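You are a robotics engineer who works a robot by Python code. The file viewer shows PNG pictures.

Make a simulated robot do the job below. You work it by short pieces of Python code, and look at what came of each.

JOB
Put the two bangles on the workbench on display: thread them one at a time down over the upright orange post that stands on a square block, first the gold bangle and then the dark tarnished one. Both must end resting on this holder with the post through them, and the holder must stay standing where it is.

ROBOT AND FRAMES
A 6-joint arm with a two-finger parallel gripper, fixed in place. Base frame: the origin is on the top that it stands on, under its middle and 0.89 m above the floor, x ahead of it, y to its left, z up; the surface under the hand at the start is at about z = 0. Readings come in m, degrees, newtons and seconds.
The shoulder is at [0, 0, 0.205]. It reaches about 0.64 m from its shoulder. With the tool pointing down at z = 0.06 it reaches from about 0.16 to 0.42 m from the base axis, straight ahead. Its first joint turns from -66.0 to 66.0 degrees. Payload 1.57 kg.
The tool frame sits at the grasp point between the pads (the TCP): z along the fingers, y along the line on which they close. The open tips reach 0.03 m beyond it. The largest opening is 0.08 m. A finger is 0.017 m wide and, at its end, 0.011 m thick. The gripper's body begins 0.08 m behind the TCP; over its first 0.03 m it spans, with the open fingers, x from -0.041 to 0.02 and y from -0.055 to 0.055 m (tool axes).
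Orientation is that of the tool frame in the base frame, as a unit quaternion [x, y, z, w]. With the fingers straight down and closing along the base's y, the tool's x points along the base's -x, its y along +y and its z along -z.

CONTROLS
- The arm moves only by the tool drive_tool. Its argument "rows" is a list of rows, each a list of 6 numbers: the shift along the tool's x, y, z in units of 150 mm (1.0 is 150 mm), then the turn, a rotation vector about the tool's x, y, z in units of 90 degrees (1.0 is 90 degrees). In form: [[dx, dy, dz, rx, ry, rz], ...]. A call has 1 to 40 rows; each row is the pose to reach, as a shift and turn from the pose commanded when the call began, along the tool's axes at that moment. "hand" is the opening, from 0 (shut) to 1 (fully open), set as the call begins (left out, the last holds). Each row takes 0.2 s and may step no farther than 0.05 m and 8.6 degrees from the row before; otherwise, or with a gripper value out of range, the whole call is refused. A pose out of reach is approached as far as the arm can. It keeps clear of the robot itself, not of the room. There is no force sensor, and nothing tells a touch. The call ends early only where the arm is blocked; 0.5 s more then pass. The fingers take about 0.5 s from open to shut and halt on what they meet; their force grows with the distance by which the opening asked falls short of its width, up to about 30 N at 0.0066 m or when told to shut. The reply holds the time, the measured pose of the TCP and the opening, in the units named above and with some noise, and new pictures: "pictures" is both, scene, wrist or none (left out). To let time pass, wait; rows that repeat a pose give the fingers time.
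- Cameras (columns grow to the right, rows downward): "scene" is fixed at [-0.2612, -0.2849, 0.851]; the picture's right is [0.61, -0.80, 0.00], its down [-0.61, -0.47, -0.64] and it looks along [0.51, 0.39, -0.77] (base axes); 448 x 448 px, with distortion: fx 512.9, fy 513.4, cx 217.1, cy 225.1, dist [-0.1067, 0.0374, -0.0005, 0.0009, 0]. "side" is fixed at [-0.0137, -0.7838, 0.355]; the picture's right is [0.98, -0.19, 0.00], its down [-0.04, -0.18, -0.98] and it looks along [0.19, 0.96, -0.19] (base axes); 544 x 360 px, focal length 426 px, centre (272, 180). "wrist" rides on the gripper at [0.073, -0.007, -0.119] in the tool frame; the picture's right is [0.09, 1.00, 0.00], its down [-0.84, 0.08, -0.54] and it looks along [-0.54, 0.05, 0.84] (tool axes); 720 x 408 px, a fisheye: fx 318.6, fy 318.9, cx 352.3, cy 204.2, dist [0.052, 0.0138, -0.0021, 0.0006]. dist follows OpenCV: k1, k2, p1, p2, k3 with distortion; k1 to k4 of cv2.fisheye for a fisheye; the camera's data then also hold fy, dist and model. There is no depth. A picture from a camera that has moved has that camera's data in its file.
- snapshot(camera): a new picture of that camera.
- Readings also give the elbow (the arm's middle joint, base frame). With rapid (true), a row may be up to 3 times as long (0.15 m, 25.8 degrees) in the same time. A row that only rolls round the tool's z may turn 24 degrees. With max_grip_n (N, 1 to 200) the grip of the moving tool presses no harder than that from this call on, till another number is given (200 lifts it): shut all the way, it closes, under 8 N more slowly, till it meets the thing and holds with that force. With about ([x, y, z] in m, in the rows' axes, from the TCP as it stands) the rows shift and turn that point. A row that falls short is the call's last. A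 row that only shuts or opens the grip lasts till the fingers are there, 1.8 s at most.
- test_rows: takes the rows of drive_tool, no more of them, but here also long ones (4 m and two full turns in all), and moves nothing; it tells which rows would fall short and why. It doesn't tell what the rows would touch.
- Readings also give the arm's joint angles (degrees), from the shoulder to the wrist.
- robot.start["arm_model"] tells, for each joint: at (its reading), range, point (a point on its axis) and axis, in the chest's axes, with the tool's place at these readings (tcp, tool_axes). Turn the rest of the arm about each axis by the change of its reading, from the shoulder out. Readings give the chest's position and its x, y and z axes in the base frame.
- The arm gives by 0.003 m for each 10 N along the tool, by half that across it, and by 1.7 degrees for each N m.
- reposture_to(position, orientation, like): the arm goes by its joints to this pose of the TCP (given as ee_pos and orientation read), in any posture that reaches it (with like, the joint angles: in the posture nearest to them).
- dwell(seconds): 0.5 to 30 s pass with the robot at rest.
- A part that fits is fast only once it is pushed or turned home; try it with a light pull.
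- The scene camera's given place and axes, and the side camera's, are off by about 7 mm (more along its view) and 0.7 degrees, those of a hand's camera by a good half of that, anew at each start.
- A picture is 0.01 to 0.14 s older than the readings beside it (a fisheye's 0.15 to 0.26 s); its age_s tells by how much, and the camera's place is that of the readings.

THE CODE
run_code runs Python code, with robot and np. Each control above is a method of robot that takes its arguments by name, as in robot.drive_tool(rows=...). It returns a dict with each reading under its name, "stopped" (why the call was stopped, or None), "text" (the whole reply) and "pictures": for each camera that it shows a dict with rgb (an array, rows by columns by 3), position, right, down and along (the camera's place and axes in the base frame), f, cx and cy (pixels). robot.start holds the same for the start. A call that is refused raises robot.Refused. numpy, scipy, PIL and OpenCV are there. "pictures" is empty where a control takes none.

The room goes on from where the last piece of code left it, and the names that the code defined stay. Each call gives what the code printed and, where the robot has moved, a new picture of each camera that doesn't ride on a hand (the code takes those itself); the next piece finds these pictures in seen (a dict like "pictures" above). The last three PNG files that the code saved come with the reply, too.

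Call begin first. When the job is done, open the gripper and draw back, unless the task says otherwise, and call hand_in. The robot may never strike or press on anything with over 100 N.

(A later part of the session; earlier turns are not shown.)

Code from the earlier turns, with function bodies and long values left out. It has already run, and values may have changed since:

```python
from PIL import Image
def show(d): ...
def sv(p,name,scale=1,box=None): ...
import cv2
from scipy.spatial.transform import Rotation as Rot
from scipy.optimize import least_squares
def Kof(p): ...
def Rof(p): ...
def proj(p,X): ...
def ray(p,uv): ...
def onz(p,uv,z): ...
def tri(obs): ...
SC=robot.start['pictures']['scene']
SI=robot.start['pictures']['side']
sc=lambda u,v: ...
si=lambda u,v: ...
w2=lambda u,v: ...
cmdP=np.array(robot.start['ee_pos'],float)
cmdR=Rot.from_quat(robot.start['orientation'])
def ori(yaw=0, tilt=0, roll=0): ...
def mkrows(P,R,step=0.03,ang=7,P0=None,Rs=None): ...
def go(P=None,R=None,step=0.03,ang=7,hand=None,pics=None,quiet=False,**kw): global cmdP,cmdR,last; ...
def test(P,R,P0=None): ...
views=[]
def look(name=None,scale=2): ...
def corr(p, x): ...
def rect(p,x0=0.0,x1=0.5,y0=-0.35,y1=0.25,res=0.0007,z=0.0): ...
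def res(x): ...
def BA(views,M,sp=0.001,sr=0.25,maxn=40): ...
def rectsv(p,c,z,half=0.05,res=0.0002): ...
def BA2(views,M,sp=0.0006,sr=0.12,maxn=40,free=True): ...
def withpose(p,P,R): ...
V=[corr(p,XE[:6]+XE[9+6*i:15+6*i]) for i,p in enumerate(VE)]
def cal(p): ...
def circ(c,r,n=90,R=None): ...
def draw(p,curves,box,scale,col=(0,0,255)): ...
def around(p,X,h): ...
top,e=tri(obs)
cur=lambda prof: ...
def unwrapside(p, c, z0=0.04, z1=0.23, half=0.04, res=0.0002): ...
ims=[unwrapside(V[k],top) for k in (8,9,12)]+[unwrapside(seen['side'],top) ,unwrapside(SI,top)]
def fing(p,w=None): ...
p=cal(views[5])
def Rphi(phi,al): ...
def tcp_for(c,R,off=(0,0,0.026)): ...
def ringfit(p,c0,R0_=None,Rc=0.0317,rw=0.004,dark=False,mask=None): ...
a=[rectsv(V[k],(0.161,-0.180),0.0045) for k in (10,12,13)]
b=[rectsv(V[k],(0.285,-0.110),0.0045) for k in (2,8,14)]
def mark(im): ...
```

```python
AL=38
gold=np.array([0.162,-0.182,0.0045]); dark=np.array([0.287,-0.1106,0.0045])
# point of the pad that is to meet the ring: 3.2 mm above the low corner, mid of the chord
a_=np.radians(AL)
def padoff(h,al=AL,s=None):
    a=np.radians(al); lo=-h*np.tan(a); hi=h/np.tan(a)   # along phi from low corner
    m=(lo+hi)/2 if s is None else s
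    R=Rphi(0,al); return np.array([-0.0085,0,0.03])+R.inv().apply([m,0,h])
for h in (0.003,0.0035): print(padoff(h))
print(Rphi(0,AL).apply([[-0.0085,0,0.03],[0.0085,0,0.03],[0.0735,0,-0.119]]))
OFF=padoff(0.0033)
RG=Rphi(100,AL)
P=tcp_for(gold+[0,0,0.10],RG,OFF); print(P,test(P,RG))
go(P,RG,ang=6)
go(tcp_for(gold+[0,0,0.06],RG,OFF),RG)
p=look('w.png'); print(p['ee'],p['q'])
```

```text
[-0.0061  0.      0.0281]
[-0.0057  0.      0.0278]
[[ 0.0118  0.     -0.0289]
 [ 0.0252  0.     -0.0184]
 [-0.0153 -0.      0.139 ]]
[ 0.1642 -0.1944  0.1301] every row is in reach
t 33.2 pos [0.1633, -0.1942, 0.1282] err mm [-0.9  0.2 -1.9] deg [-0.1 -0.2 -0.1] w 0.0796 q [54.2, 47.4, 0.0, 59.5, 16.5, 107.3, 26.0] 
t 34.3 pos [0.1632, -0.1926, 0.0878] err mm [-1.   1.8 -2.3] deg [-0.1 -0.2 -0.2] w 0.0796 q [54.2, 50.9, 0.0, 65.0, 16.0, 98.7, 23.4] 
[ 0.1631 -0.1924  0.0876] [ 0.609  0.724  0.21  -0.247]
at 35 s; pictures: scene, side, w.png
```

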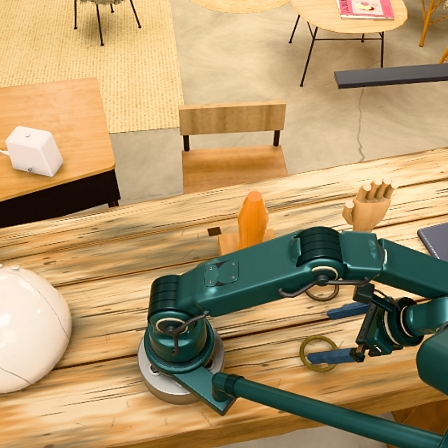

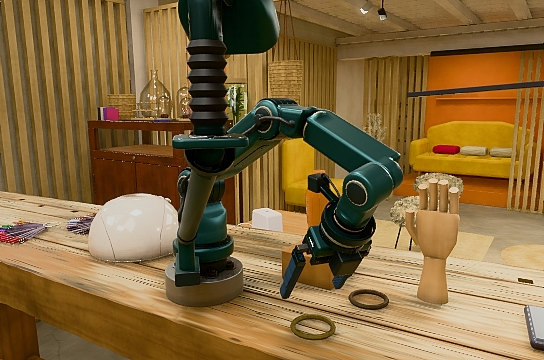

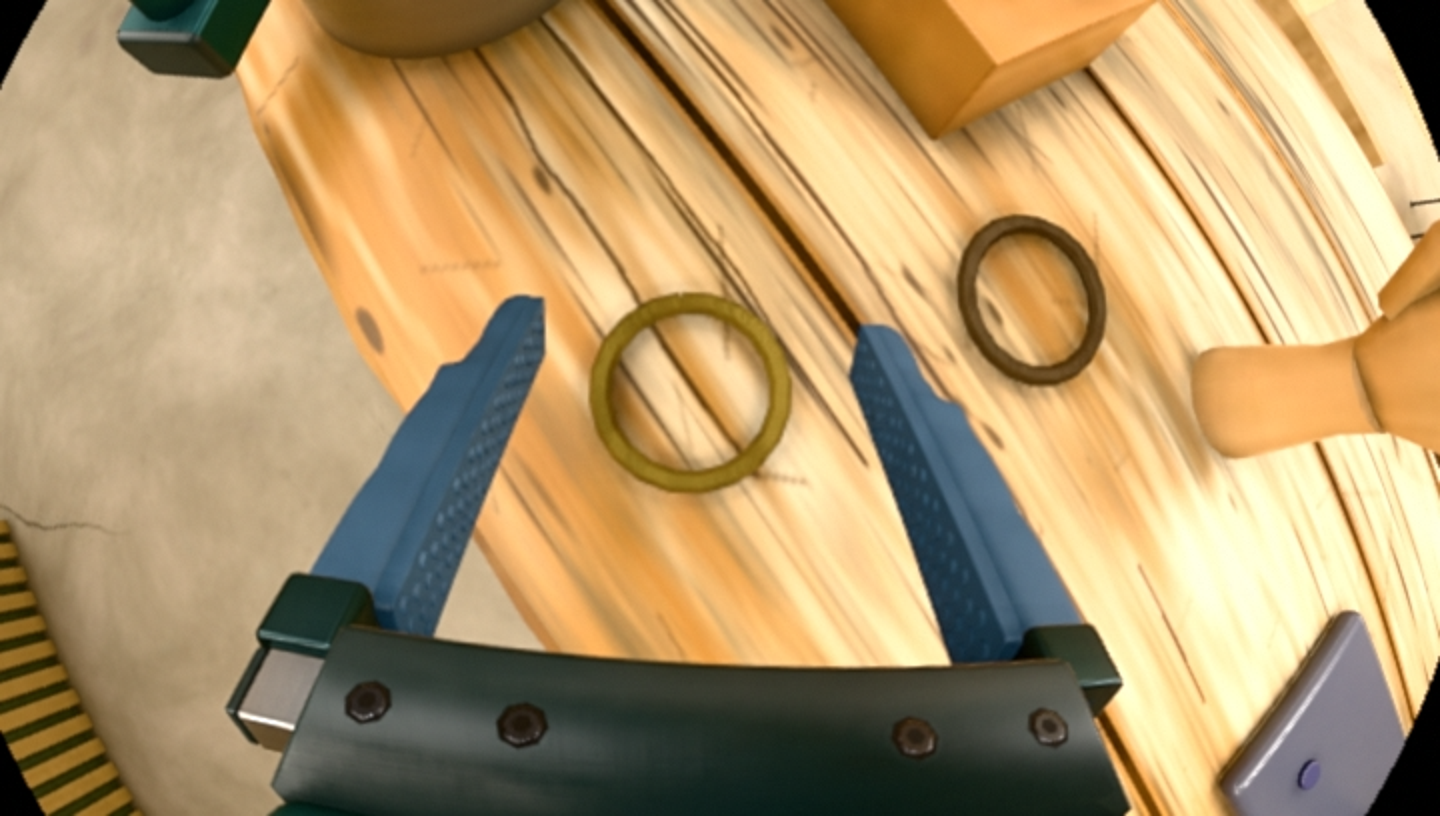

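```python
from scipy.ndimage import map_coordinates, gaussian_filter
def ringR(t): return Rot.from_rotvec([t[0],t[1],0])
def raydist(o,D,c,t,Rc):
    Ri=ringR(t).inv(); ol=Ri.apply(o-c); Dl=Ri.apply(D)
    s=-ol[2]/Dl[:,2]; X=ol+Dl*s[:,None]; a=np.arctan2(X[:,1],X[:,0])
    for _ in range(12):
        Q=np.c_[Rc*np.cos(a),Rc*np.sin(a),0*a]; s=((Q-ol)*Dl).sum(1); X=ol+Dl*s[:,None]; a=np.arctan2(X[:,1],X[:,0])
    return np.linalg.norm(X-Q,axis=1)
def sil(p,c,t,Rc,rw,n=120):
    a=np.linspace(0,2*np.pi,n,endpoint=False); R=ringR(t)
    Q=c+R.apply(np.c_[Rc*np.cos(a),Rc*np.sin(a),0*a]); T=R.apply(np.c_[-np.sin(a),np.cos(a),0*a])
    D=Q-p['position']; N=np.cross(T,D); N/=np.linalg.norm(N,axis=1)[:,None]
    return np.vstack([Q,Q]),np.vstack([Q+rw*N,Q-rw*N])
def edges(p,c,t,Rc,rw,sw=3,thr=12,mask=None):
    Q,S=sil(p,c,t,Rc,rw); uq=proj(p,Q); us=proj(p,S); n=us-uq; n/=np.linalg.norm(n,axis=1)[:,None]
    I=np.asarray(p['rgb']).astype(float)[:,:,0]
    ss=np.arange(-sw-0.5,sw+0.51,0.1); X=us[:,None,:]+ss[None,:,None]*n[:,None,:]
    v=map_coordinates(I,[X[...,1],X[...,0]],order=3,mode='nearest'); g=v[:,10:]-v[:,:-10]; sg=ss[5:-5]
    k=g.argmax(1); ok=(g.max(1)>thr)&(k>0)&(k<len(sg)-1)
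    uv=us+sg[k][:,None]*n
    if mask is not None: ok&=mask(uv)
    return uv[ok]
def fitring(ps,c,t=(0,0),Rc=0.0317,rw=0.0039,free='xyz',sws=(5,3,2),mask=None):
    x=np.r_[c,t,Rc,rw].astype(float); idx=[dict(x=0,y=1,z=2,a=3,b=4,R=5,r=6)[k] for k in free]
    for sw in sws:
        E=[edges(p,x[:3],x[3:5],x[5],x[6],sw,mask=mask) for p in ps]; D=[ray(p,e) for p,e in zip(ps,E)]
        def f(y):
            z=x.copy(); z[idx]=y
            return np.concatenate([raydist(p['position'],d,z[:3],z[3:5],z[5])-z[6] for p,d in zip(ps,D)])*1e3
        s=least_squares(f,x[idx],loss='cauchy',f_scale=0.25,x_scale=0.001); x[idx]=s.x
    return x,np.median(np.abs(s.fun)),len(s.fun)
def drawring(p,x,h=80,scale=6,extra=[]):
    return draw(p,[sil(p,x[:3],x[3:5],x[5],x[6],60)[1]]+extra,around(p,x[:3],h),scale)
p=cal(views[-1])
x,e,n=fitring([p],gold,free='xyRr'); print(x*1e3,e,n)
for k in (10,11,12,13): print(k,fitring([V[k]],gold,free='xyRr')[0]*1e3)
print('joint',fitring([V[k] for k in (9,10,11,12,13,14)]+[p],gold,free='xyzRr')[0]*1e3)
for q in (V[8],V[12],V[14],p): print('dark',fitring([q],dark,free='xyRr')[0]*1e3)
print('joint dark',fitring([V[k] for k in (2,3,7,8,12,14)]+[p],dark,free='xyzRr')[0]*1e3)
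Image.fromarray(drawring(p,x)).save('r.png')
```

```text
[ 161.8598 -181.787     4.5       0.        0.       31.794     4.1188] 0.14323109953352742 206
10 [ 161.7826 -181.8423    4.5       0.        0.       31.7877    4.0908]
11 [ 161.9228 -181.8797    4.5       0.        0.       31.7179    4.0915]
12 [ 161.9423 -181.6801    4.5       0.        0.       31.7175    4.0893]
13 [ 161.6931 -181.4965    4.5       0.        0.       31.6645    4.0073]
joint [ 161.9138 -181.7807    4.0264    0.        0.       31.7897    4.0972]
dark [ 287.2687 -110.4031    4.5       0.        0.       31.7285    4.0768]
dark [ 287.2701 -110.4195    4.5       0.        0.       31.7473    3.8747]
dark [ 287.1482 -110.3301    4.5       0.        0.       31.7409    3.8854]
dark [ 287.331  -110.4742    4.5       0.        0.       31.7589    3.8999]
joint dark [ 286.9968 -110.5389    4.9664    0.        0.       31.6609    3.9743]
at 35 s; pictures: r.png
```

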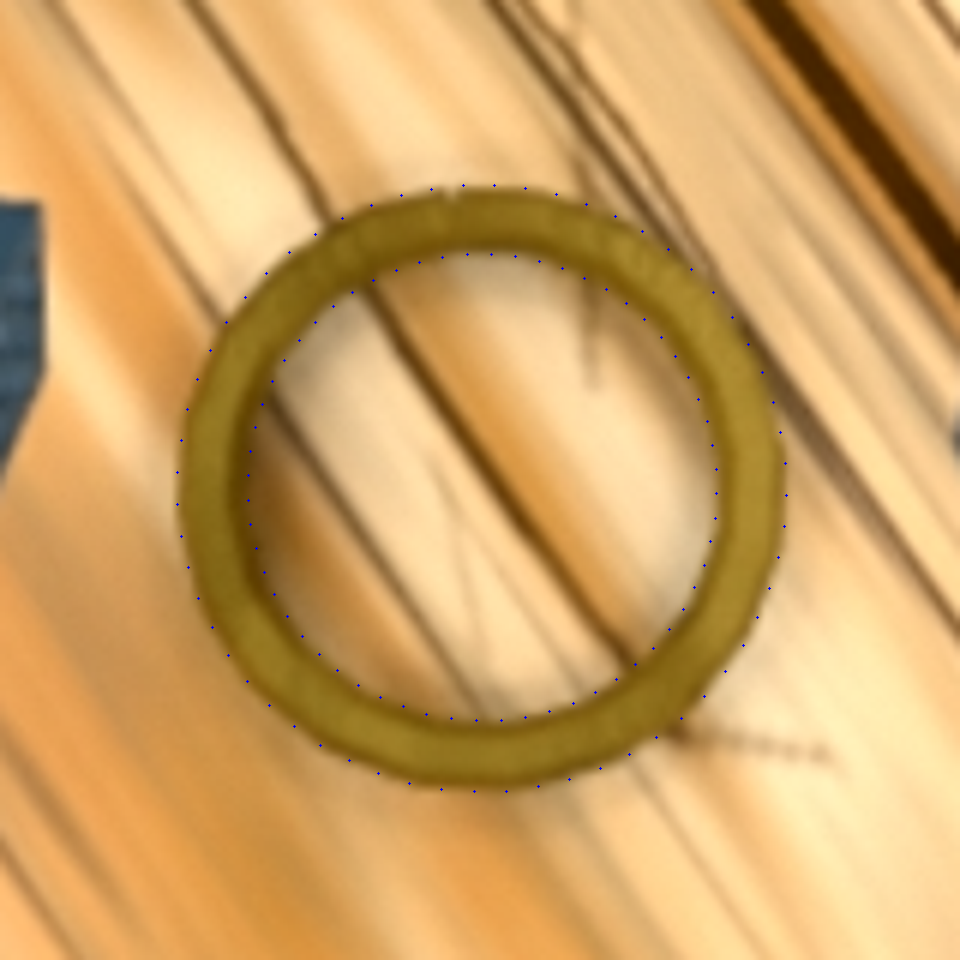

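```python
gold=np.array([0.16185,-0.18175,0.0042]); dark=np.array([0.2872,-0.1104,0.0042])
bias=np.zeros(3)
def goto(P,R=None,tol=0.0005,it=5,step=0.02,gain=0.8,quiet=False,**kw):
    global bias
    P=np.array(P,float); R=cmdR if R is None else R
    o=go(P+bias,R,step=step,quiet=True,**kw); tr=[]
    for i in range(it+1):
        e=P-np.array(o['ee_pos']); tr.append((-e*1e3).round(1).tolist())
        if np.abs(e).max()<tol or i==it: break
        bias=np.clip(bias+gain*e,-0.005,0.005); o=go(P+bias,R,quiet=True)
    if not quiet: print('t',o['time_s'],'pos',o['ee_pos'],'errs',tr,'bias',(bias*1e3).round(1),'deg',np.degrees((Rot.from_quat(o['orientation'])*R.inv()).as_rotvec()).round(1),'w',o['width'])
    return o
goto(tcp_for(gold+[0,0,0.03],RG,OFF),RG)
goto(tcp_for(gold+[0,0,0.015],RG,OFF),RG)
p=cal(look()); x,e,n=fitring([p],gold,Rc=0.03175,rw=0.00405,free='xyz'); print(x*1e3,e,n)
Image.fromarray(drawring(p,x,110,4,fing(p))).save('r.png')
```

```text
t 38.4 pos [0.163, -0.1948, 0.0589] errs [[-1.2, -0.0, -1.5], [0.5, -0.7, -1.0], [0.9, 0.7, -0.2], [-0.7, 0.2, 0.2], [-0.2, 0.6, 0.2], [-1.0, -0.6, -0.9]] bias [ 0.7 -0.5  1.7] deg [-0.1 -0.2 -0.2] w 0.0796
t 42.1 pos [0.1647, -0.1948, 0.0445] errs [[3.5, -1.0, -0.2], [-3.0, -0.7, 1.0], [-0.7, -0.5, -0.6], [0.6, 1.7, -0.1], [0.4, 1.3, -0.3], [0.7, -0.6, -0.3]] bias [ 0.2 -0.9  1.8] deg [ 0.  -0.2 -0.3] w 0.0796
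[ 163.0788 -182.3303    5.3067    0.        0.       31.75      4.05  ] 0.11330509341788211 160
at 43 s; pictures: scene, side, r.png
```

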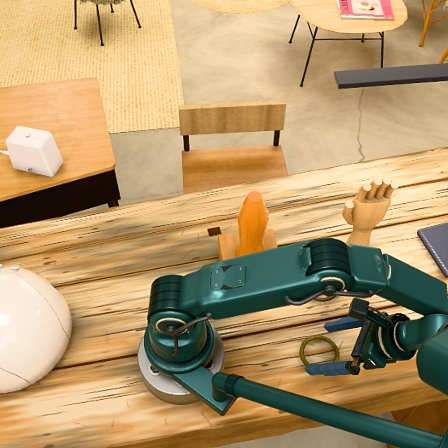

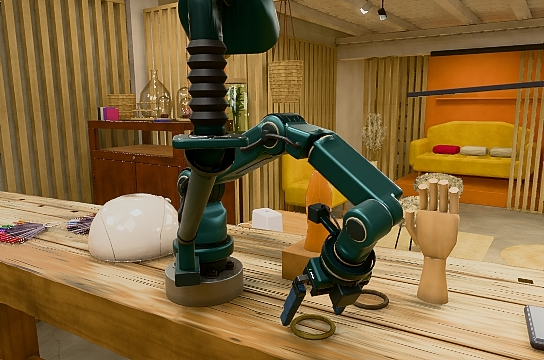

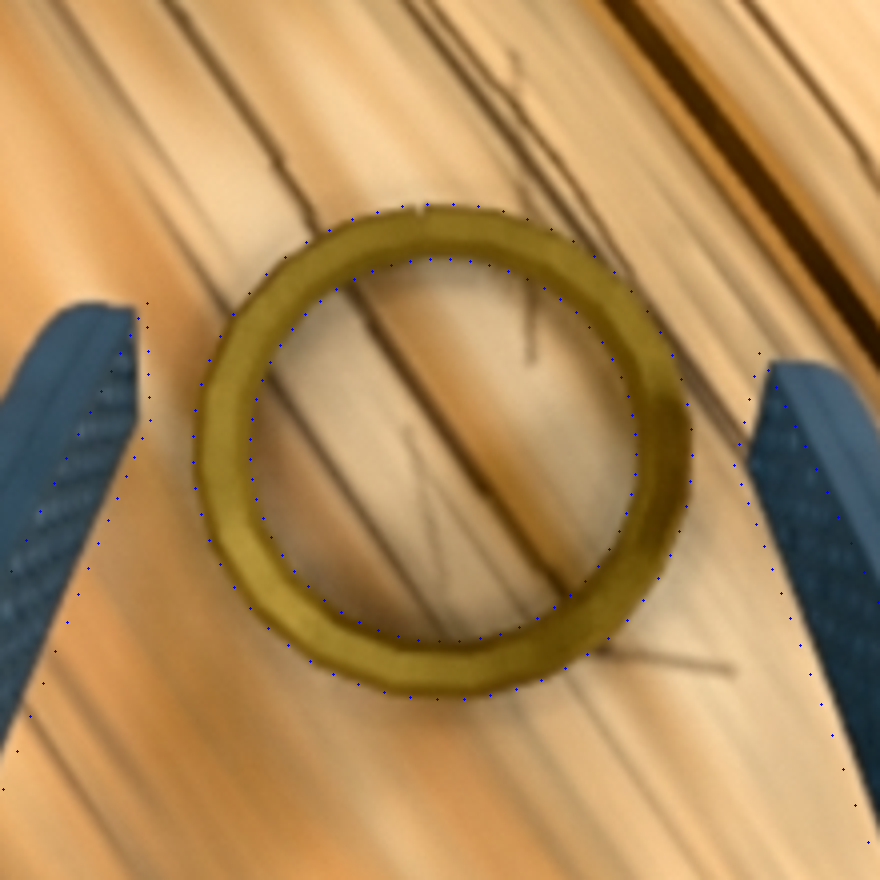

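```python
def ringrel(c,free='xyz',t=(0,0),mask=None,name=None):
    p=cal(look()); x,e,n=fitring([p],c,t,Rc=0.03175,rw=0.00405,free=free,mask=mask)
    if name: Image.fromarray(drawring(p,x,110,4,fing(p))).save(name)
    return p,x,x[:3]-p['ee']
for d in [(0,0,0),(0,0,0),(0.001,0,0),(0.001,0,0),(-0.001,0,0),(-0.001,0,0),(0,0.001,0),(0,0.001,0),(0,-0.001,0),(0,-0.001,0),(0,0,-0.001),(0,0,-0.001),(0,0,-0.003)]:
    o=go(cmdP+d,quiet=True); p,x,rel=ringrel(gold)
    true=gold-rel
    print(np.array(d)*1e3,'cam-cmd',((true-cmdP)*1e3).round(2),'ee-cmd',((p['ee']-cmdP)*1e3).round(1),'cam-ee',((true-p['ee'])*1e3).round(1),p['q'],o['joint angles'])
```

```text
[0. 0. 0.] cam-cmd [-0.75  0.49 -3.03] ee-cmd [ 0.4 -0.  -2.1] cam-ee [-1.2  0.5 -1. ] [ 0.609  0.723  0.211 -0.248] [54.3, 57.1, 0.0, 66.1, 15.7, 91.7, 21.3]
[0. 0. 0.] cam-cmd [-0.72  0.5  -3.07] ee-cmd [ 0.4 -0.  -2.1] cam-ee [-1.2  0.5 -1. ] [ 0.609  0.723  0.211 -0.248] [54.3, 57.1, 0.0, 66.1, 15.7, 91.7, 21.3]
[1. 0. 0.] cam-cmd [-0.36  0.3  -1.89] ee-cmd [-0.7 -0.1 -1.9] cam-ee [ 0.3  0.4 -0. ] [ 0.609  0.723  0.211 -0.248] [54.2, 57.2, 0.0, 65.6, 15.8, 92.1, 21.6]
[1. 0. 0.] cam-cmd [-0.71 -0.46 -3.04] ee-cmd [-0.9 -0.2 -2. ] cam-ee [ 0.1 -0.2 -1.1] [ 0.609  0.723  0.211 -0.248] [54.1, 57.6, 0.0, 65.0, 15.8, 92.2, 21.6]
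[-1.  0.  0.] cam-cmd [ 0.26 -0.44 -2.99] ee-cmd [ 0.1 -0.2 -2. ] cam-ee [ 0.1 -0.2 -1. ] [ 0.609  0.723  0.211 -0.248] [54.1, 57.6, 0.0, 65.0, 15.8, 92.2, 21.6]
[-1.  0.  0.] cam-cmd [-0.2  -0.25 -1.96] ee-cmd [ 0.4 -0.4 -1.1] cam-ee [-0.7  0.2 -0.9] [ 0.609  0.723  0.211 -0.248] [54.3, 57.3, 0.0, 65.4, 15.8, 92.1, 21.5]
[0. 1. 0.] cam-cmd [ 0.04  0.12 -3.04] ee-cmd [-0.3 -1.7 -1.4] cam-ee [ 0.3  1.9 -1.7] [ 0.609  0.723  0.211 -0.248] [54.2, 57.1, 0.0, 66.1, 15.8, 91.6, 21.5]
[0. 1. 0.] cam-cmd [ 0.23  0.48 -3.  ] ee-cmd [-0.7 -0.1 -1.6] cam-ee [ 0.9  0.6 -1.4] [ 0.608  0.724  0.211 -0.248] [54.0, 56.8, 0.0, 66.7, 15.9, 91.3, 21.5]
[ 0. -1.  0.] cam-cmd [-0.6   0.87 -2.93] ee-cmd [-0.1  1.1 -1.9] cam-ee [-0.5 -0.2 -1.1] [ 0.609  0.723  0.211 -0.248] [54.1, 56.8, 0.0, 66.7, 15.8, 91.3, 21.4]
[ 0. -1.  0.] cam-cmd [ 0.1   0.96 -3.02] ee-cmd [ 0.6  0.5 -2.5] cam-ee [-0.5  0.5 -0.6] [ 0.609  0.723  0.211 -0.248] [54.2, 57.1, 0.0, 66.1, 15.8, 91.7, 21.5]
[ 0.  0. -1.] cam-cmd [ 0.13  0.93 -1.92] ee-cmd [ 0.6  0.5 -1.5] cam-ee [-0.5  0.5 -0.5] [ 0.609  0.723  0.211 -0.248] [54.2, 57.2, 0.0, 66.0, 15.8, 91.7, 21.5]
[ 0.  0. -1.] cam-cmd [ 0.12  0.93 -2.76] ee-cmd [ 0.5  0.9 -2.5] cam-ee [-0.4  0.1 -0.3] [ 0.609  0.723  0.211 -0.248] [54.2, 57.4, 0.0, 66.0, 15.8, 91.5, 21.4]
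[ 0.  0. -3.] cam-cmd [ 0.13  0.95 -2.66] ee-cmd [ 0.5  0.2 -1.3] cam-ee [-0.4  0.8 -1.4] [ 0.609  0.723  0.211 -0.248] [54.2, 57.8, 0.0, 66.0, 15.8, 91.1, 21.3]
at 55 s; pictures: scene, side
```

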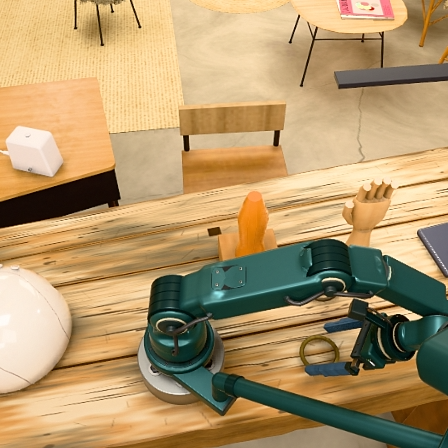

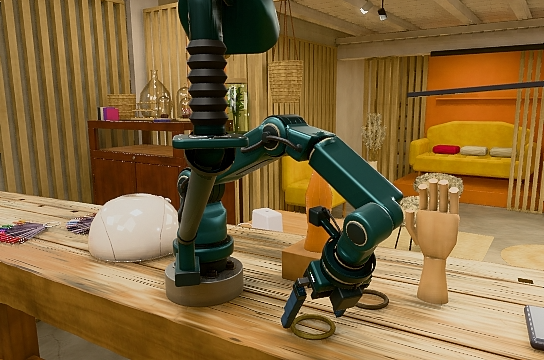

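```python
def servo(c,R,h,n=3,tol=0.0005,name='r.png'):
    want=R.apply(OFF)-[0,0,h]
    for i in range(n):
        p,x,rel=ringrel(c,name=name); e=rel-want
        print('h',h,'need mm',(e*1e3).round(2),'ee',p['ee'],'tip z by ee',round((p['ee']+Rot.from_quat(p['q']).apply([-0.0085,0,0.03]))[2]*1e3,1))
        if np.abs(e).max()<tol or i==n-1: break
        go(cmdP+e,R,step=0.005,quiet=True)
    return p,x
servo(gold,RG,0.004,n=2)
p,x=servo(gold,RG,0.0,n=3)
sv(robot.snapshot(camera='side')['pictures']['side'],'si.png',7,(265,270,400,355))
```

```text
h 0.004 need mm [-0.35 -0.04 -5.21] ee [ 0.1648 -0.1949  0.0404] tip z by ee 11.5
h 0.004 need mm [-0.3  -0.02 -0.22] ee [ 0.165  -0.1939  0.0345] tip z by ee 5.6
h 0.0 need mm [-0.3  -0.02 -4.32] ee [ 0.165  -0.1939  0.0346] tip z by ee 5.7
h 0.0 need mm [-0.33 -0.1   0.57] ee [ 0.1655 -0.1941  0.029 ] tip z by ee 0.1
h 0.0 need mm [ 1.14 -0.15 -0.42] ee [ 0.1631 -0.1943  0.0314] tip z by ee 2.5
at 60 s; pictures: scene, side, r.png, si.png
```

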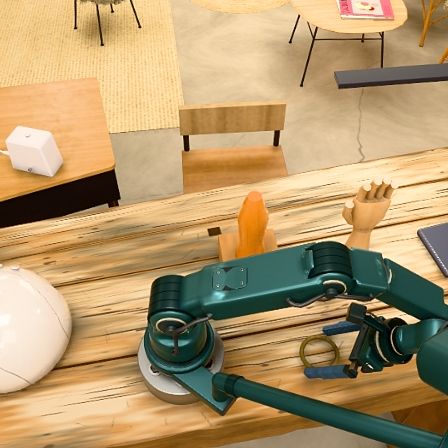

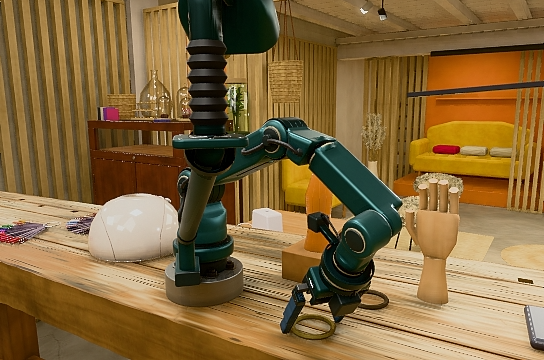

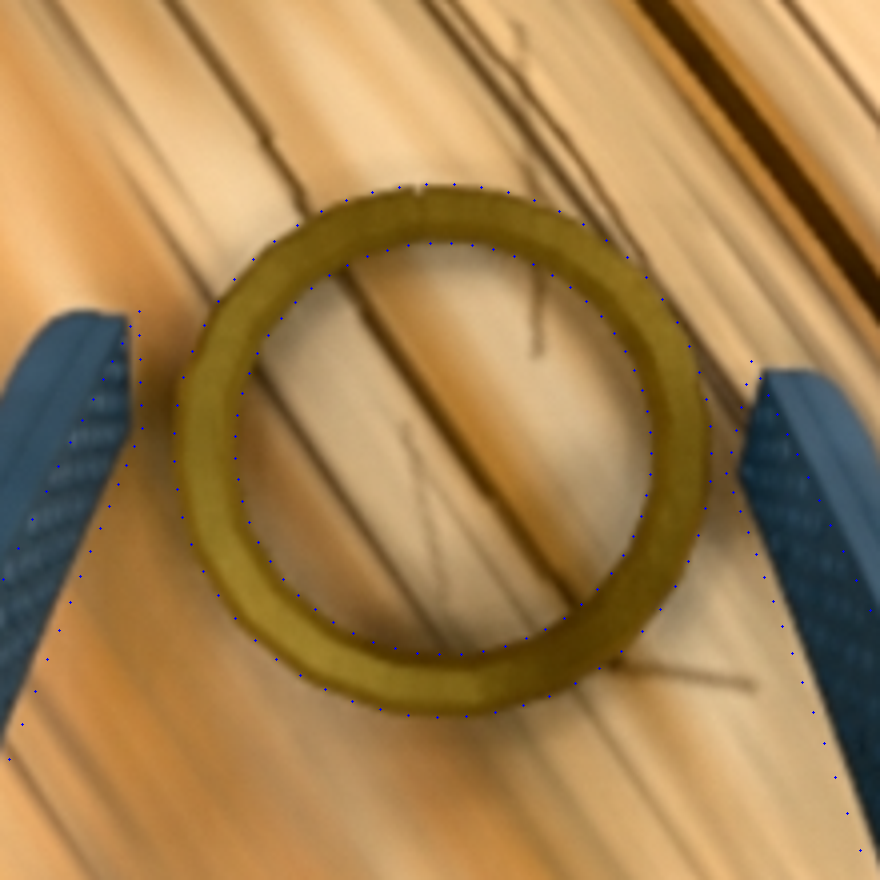

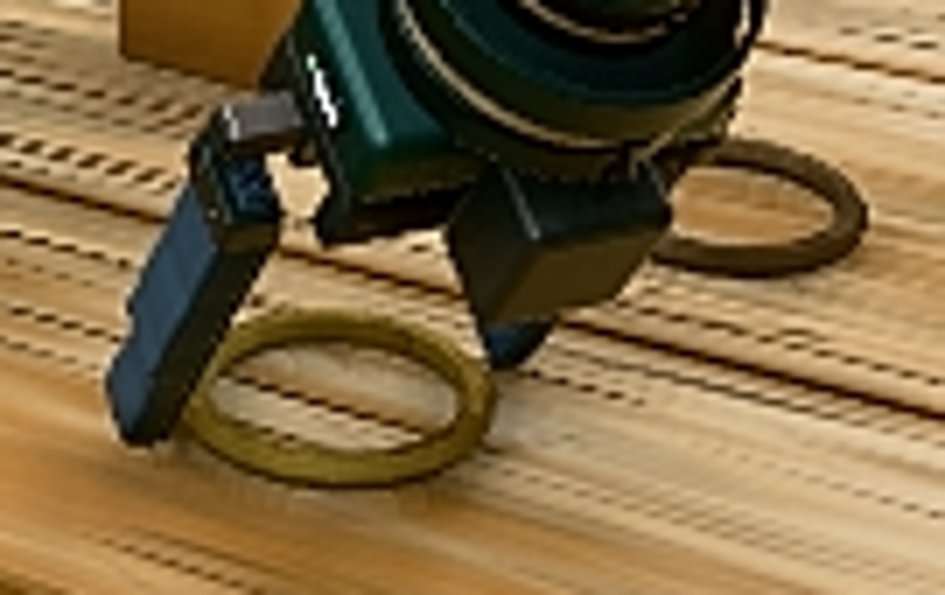

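```python
go(cmdP+[0.0006,0,-0.0006],quiet=True)
p,x,rel=ringrel(gold); print((rel-RG.apply(OFF))*1e3)
def grip(h,n=None,rows=6):
    a=dict(rows=[[0,0,0,0,0,0]]*rows,hand=h)
    if n: a['max_grip_n']=n
    o=robot.drive_tool(**a); print('grip w',o['width'],'t',o['time_s'],o['ee_pos'],o['stopped']); return o
grip(0,10)
p,x,rel=ringrel(gold,name='r.png'); print((rel-RG.apply(OFF))*1e3,p['w'])
```

```text
[0.5765 0.5569 0.6957]
grip w 0.0672 t 62.9 [0.1631, -0.1948, 0.0288] None
[-0.1542 -0.2613 12.2184] 0.0672
at 63 s; pictures: scene, side, r.png
```

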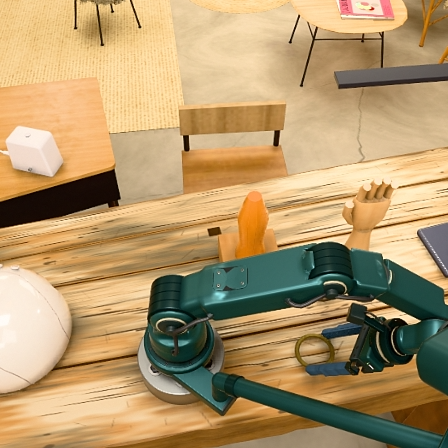

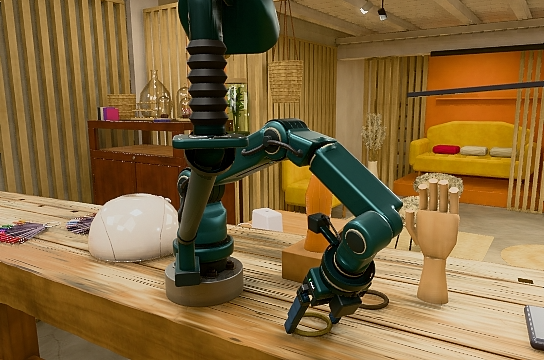

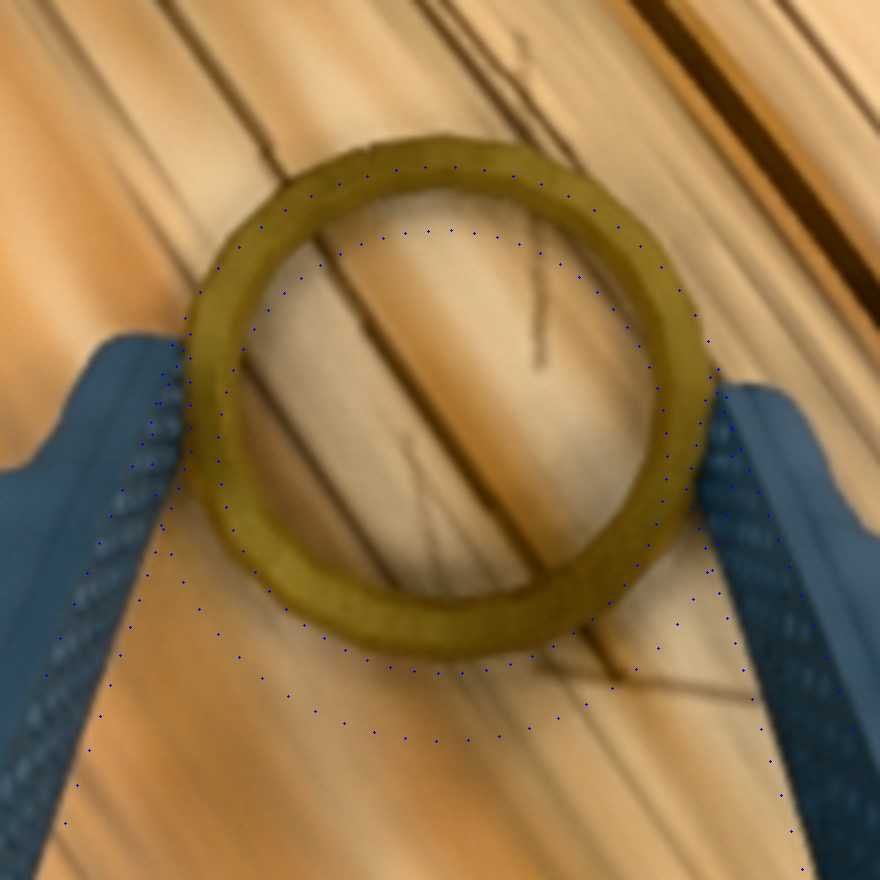

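```python
c0=gold+Rot.from_euler('z',100,degrees=True).apply([0.009,0,0])
x,e,n=fitring([p],c0,Rc=0.03175,rw=0.00405,free='xyzab'); print(x*1e3,np.degrees(x[3:5]),e,n)
Rt=Rot.from_quat(p['q']); print('in tool',Rt.inv().apply(x[:3]-p['ee'])*1e3)
Image.fromarray(drawring(p,x,90,6,fing(p))).save('r.png')
sv(seen['side'],'si.png',8,(275,285,375,350)); sv(seen['scene'],'sc.png',8,(280,310,380,390))
```

```text
[ 159.152  -173.1331    4.3259  -21.2767  -12.998    31.75      4.05  ] [-1.2191 -0.7447] 0.12590118360518043 114
in tool [ 2.2795 -0.3063 32.844 ]
at 63 s; pictures: r.png, si.png, sc.png
```

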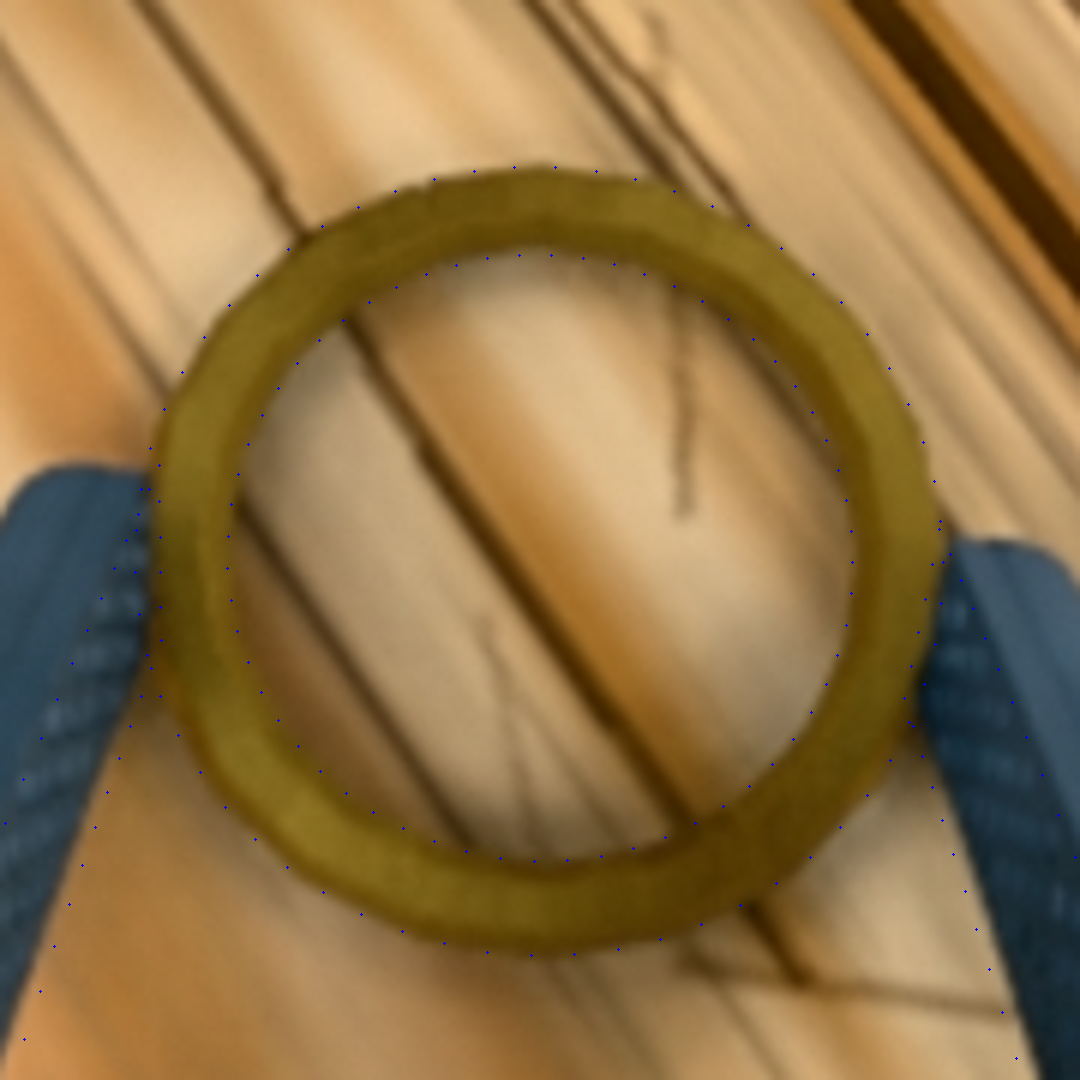

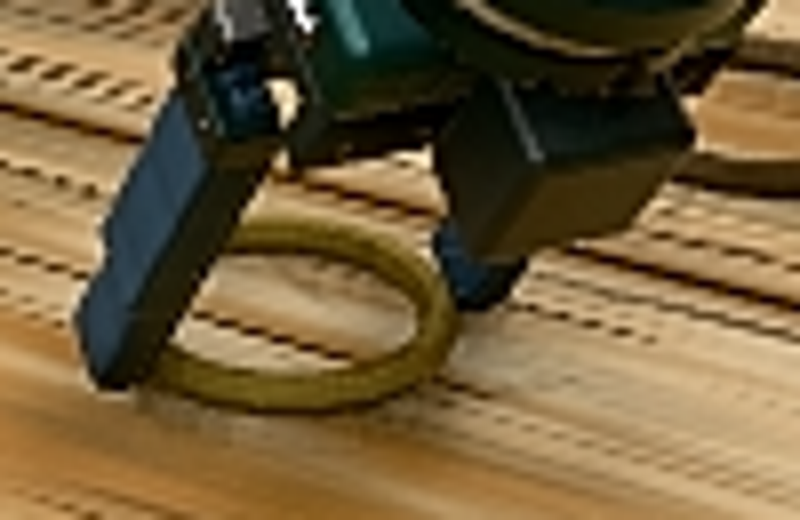

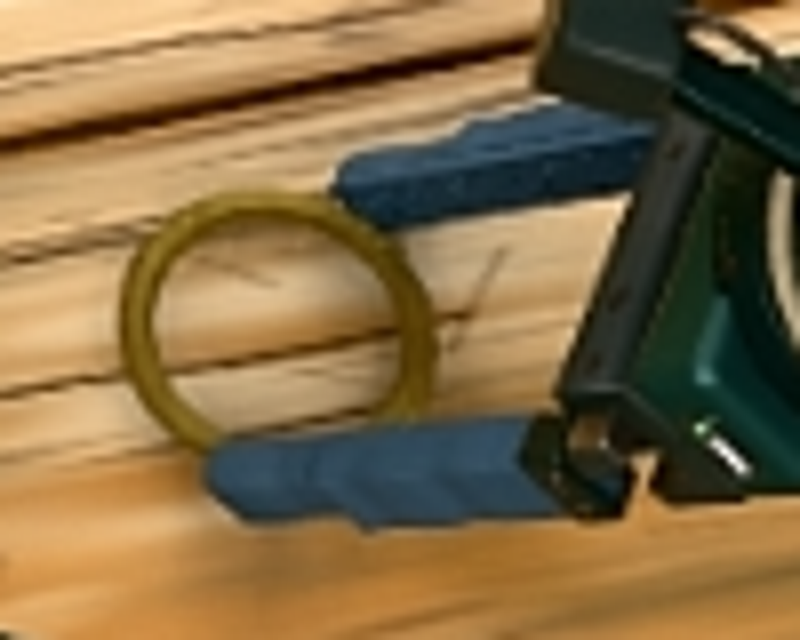

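```python
robot.dwell(seconds=2)
p=cal(look()); x2,e,n=fitring([p],x[:3],Rc=0.03175,rw=0.00405,free='xyzab'); print('tool',Rot.from_quat(p['q']).inv().apply(x2[:3]-p['ee'])*1e3,p['w'],np.degrees(x2[3:5]))
grip(1,rows=4)
p=cal(look()); x2,e,n=fitring([p],x[:3],Rc=0.03175,rw=0.00405,free='xyzab'); print('tool',Rot.from_quat(p['q']).inv().apply(x2[:3]-p['ee'])*1e3,p['w'],np.degrees(x2[3:5]),x2[:3])
Image.fromarray(drawring(p,x2,90,6,fing(p))).save('r.png')
# light probing of the bench height with the open tips
c=x2[:3].copy()
go(cmdP+[0,0,0.003],quiet=True)
for i in range(9):
    p,x,rel=ringrel(c); print('cmd z',round(cmdP[2]*1e3,2),'cam z',round((0.0042-rel[2])*1e3,2),'ee z',p['ee'][2]*1e3,'xy',(rel[:2]*1e3).round(1),p['q'])
    if i<8: go(cmdP+[0,0,-0.0008],quiet=True)
go(cmdP+[0,0,0.006],quiet=True)
```

```text
tool [ 2.2592 -0.3248 32.867 ] 0.0672 [-1.0079 -0.8563]
grip w 0.0804 t 67.1 [0.1631, -0.1948, 0.0288] None
tool [ 2.2601 -0.3041 32.8999] 0.0804 [-1.3271 -0.9037] [ 0.1592 -0.1731  0.0043]
cmd z 35.0 cam z 32.92 ee z 32.7 xy [-3.5 21.3] [ 0.609  0.723  0.211 -0.248]
cmd z 34.2 cam z 32.78 ee z 32.599999999999994 xy [-3.5 21.2] [ 0.609  0.723  0.211 -0.248]
cmd z 33.4 cam z 31.81 ee z 32.7 xy [-3.4 21.2] [ 0.609  0.723  0.211 -0.248]
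cmd z 32.6 cam z 30.74 ee z 30.8 xy [-3.4 21.3] [ 0.609  0.723  0.211 -0.248]
cmd z 31.8 cam z 30.78 ee z 30.900000000000002 xy [-3.4 21.3] [ 0.609  0.723  0.211 -0.248]
cmd z 31.0 cam z 29.86 ee z 30.700000000000003 xy [-3.4 21.3] [ 0.609  0.723  0.211 -0.248]
cmd z 30.2 cam z 28.59 ee z 28.9 xy [-4.  21.9] [ 0.609  0.724  0.21  -0.248]
cmd z 29.4 cam z 28.67 ee z 28.9 xy [-3.9 21.7] [ 0.608  0.725  0.208 -0.247]
cmd z 28.6 cam z 28.49 ee z 28.8 xy [-3.8 21.9] [ 0.609  0.723  0.21  -0.249]
at 77 s; pictures: scene, side, r.png
```

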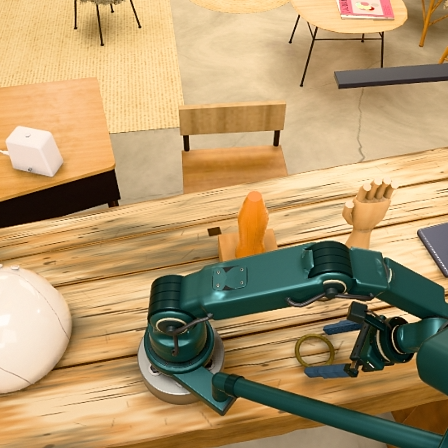

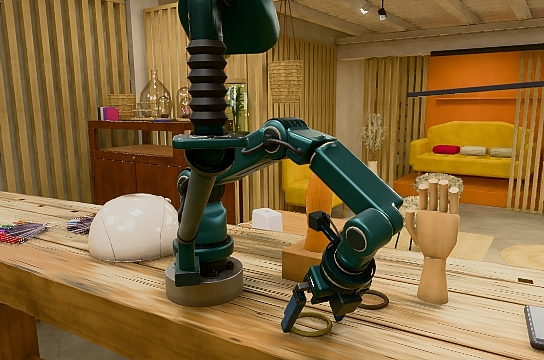

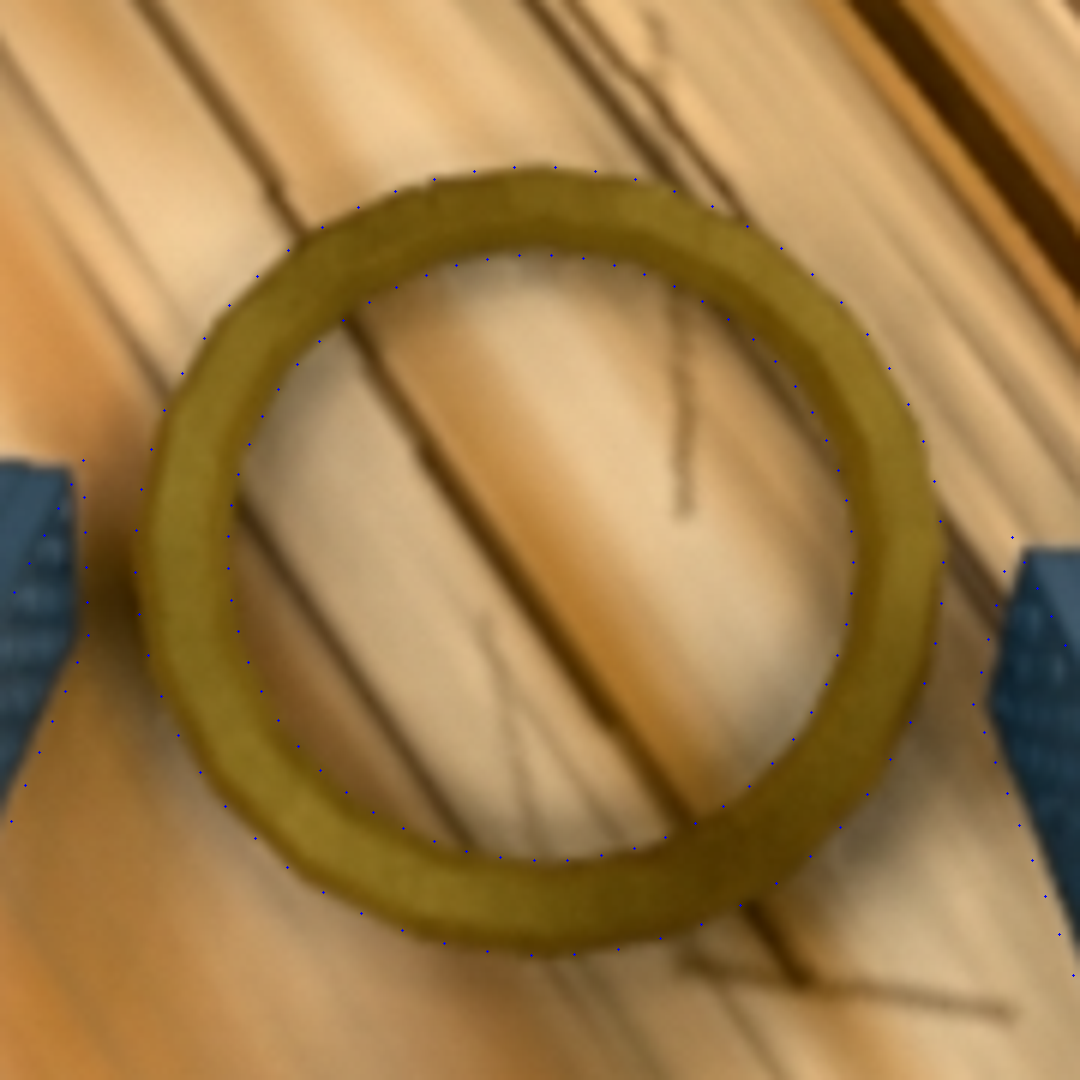

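```python
gold=np.array([0.1592,-0.1731,0.0042])
OFF=padoff(0.0036,s=0.0003); print(OFF)
servo(gold,RG,0.003,n=3)
p,x=servo(gold,RG,0.0,n=3,tol=0.0006)
grip(0,5,rows=9)
p=cal(look()); x2,e,n=fitring([p],x[:3],Rc=0.03175,rw=0.00405,free='xyzab',sws=(8,5,3,2)); print('tool',Rot.from_quat(p['q']).inv().apply(x2[:3]-p['ee'])*1e3,p['w'],np.degrees(x2[3:5]),e,n)
Image.fromarray(drawring(p,x2,90,6,fing(p))).save('r.png')
```

```text
[-0.006   0.      0.0273]
h 0.003 need mm [-2.27  9.39 -0.24] ee [ 0.1635 -0.195   0.0325] tip z by ee 3.6
h 0.003 need mm [0.52 0.58 0.08] ee [ 0.1616 -0.1869  0.0326] tip z by ee 3.7
h 0.003 need mm [-0.28 -0.08  0.08] ee [ 0.1624 -0.1853  0.0336] tip z by ee 4.7
h 0.0 need mm [-0.13 -0.01 -2.97] ee [ 0.1624 -0.1853  0.0335] tip z by ee 4.6
h 0.0 need mm [-0.13 -0.05 -0.01] ee [ 0.1619 -0.1856  0.0304] tip z by ee 1.5
grip w 0.067 t 84.3 [0.1619, -0.1856, 0.0305] None
tool [-5.9879 -0.1572 27.3529] 0.067 [-0.2479 -0.8897] 0.11774476563169556 133
at 85 s; pictures: scene, side, r.png
```

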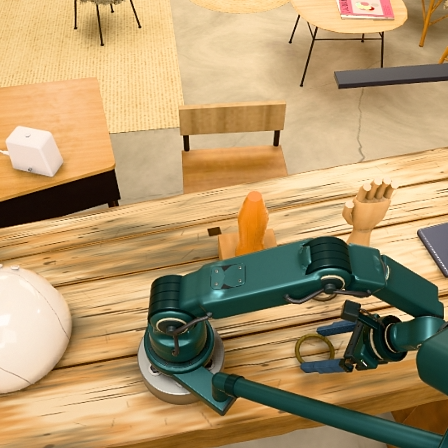

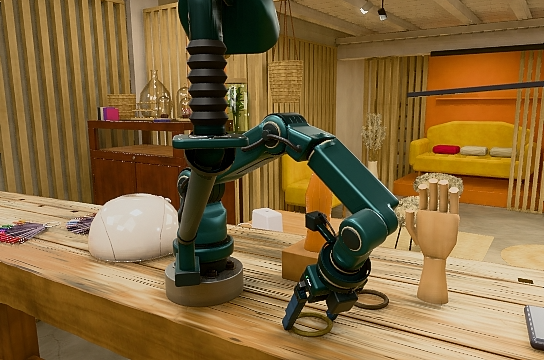

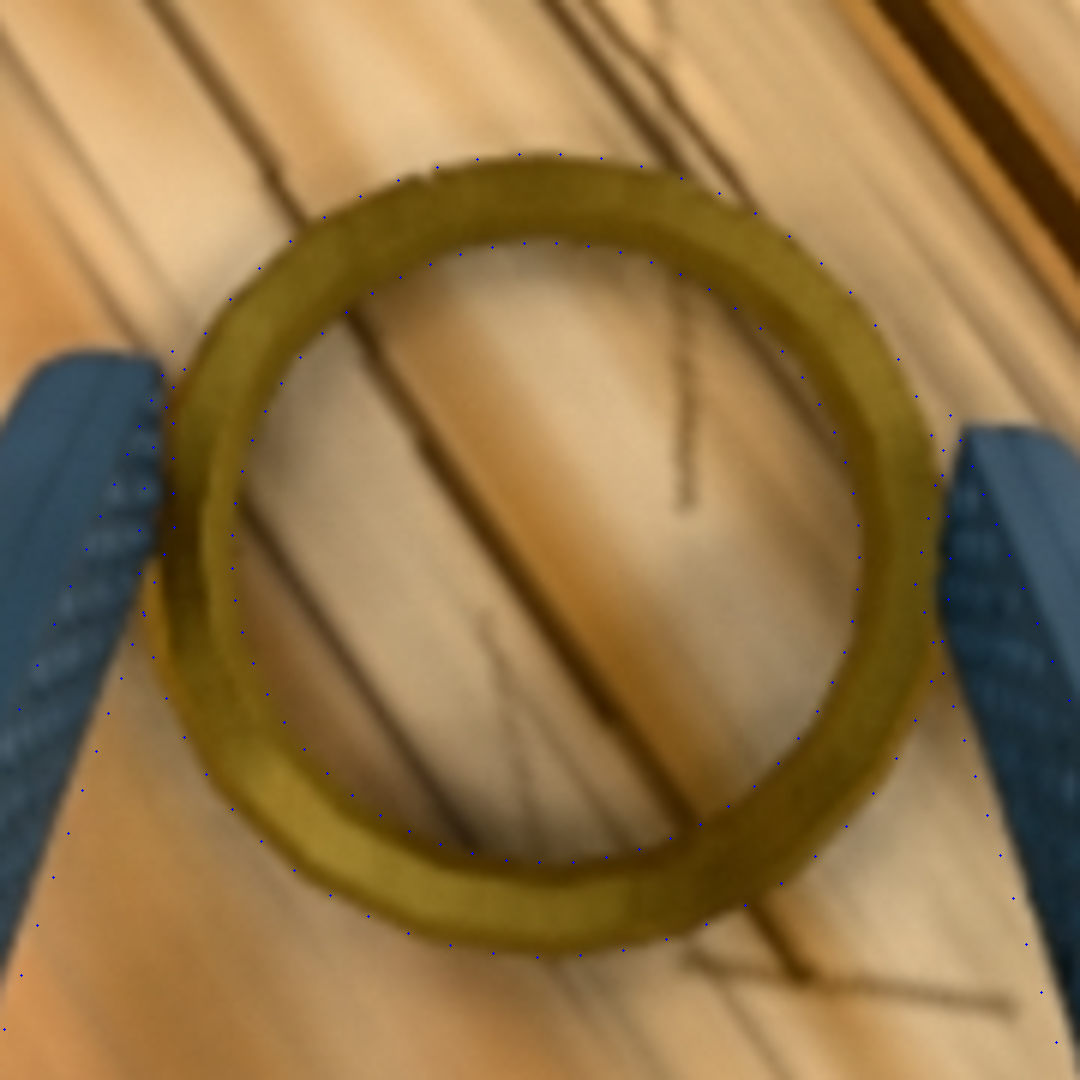

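```python
held=dict(c=np.array([-0.006,-0.0002,0.02735]),n=cmdR.inv().apply([0,0,1.]))
def inhand(name='r.png',upd=True,p=None,free='xyzab',sws=(6,4,2),extra=[],mask=None):
    p=cal(look()) if p is None else p; Rt=Rot.from_quat(p['q'])
    c=p['ee']+Rt.apply(held['c']); nn=Rt.apply(held['n']); t=(-nn[1],nn[0])
    x,e,n=fitring([p],c,t,Rc=0.03175,rw=0.00405,free=free,sws=sws,mask=mask)
    ct=Rt.inv().apply(x[:3]-p['ee'])
    print('ring in tool',(ct*1e3).round(2),'tilt deg',np.degrees(x[3:5]).round(1),'world',x[:3],'w',p['w'],'fit',round(e,2),n)
    if upd: held['c']=ct; held['n']=Rt.inv().apply(ringR(x[3:5]).apply([0,0,1.]))
    if name: Image.fromarray(drawring(p,x,90,5,extra)).save(name)
    return p,x
grip(0,10,rows=4); inhand(None)
go(cmdP+[0,0,0.03],step=0.005); p,x=inhand()
sv(robot.snapshot(camera='side')['pictures']['side'],'si.png',7,(265,260,400,350))
```

```text
grip w 0.0668 t 85.7 [0.1619, -0.1856, 0.0305] None
ring in tool [-5.93 -0.18 27.33] tilt deg [-0.6 -1. ] world [ 0.1599 -0.1737  0.0053] w 0.0668 fit 0.1 119
t 88.8 pos [0.1616, -0.1855, 0.0598] err mm [-0.4 -0.2 -1.7] deg [-0.  -0.4 -0.4] w 0.0487 q [53.6, 52.7, 0.0, 70.6, 16.1, 91.4, 21.9] 
ring in tool [-8.09 -2.16 32.93] tilt deg [  8.1 -18.9] world [ 0.1573 -0.1723  0.0288] w 0.0386 fit 0.27 71
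at 91 s; pictures: scene, side, r.png, si.png
```

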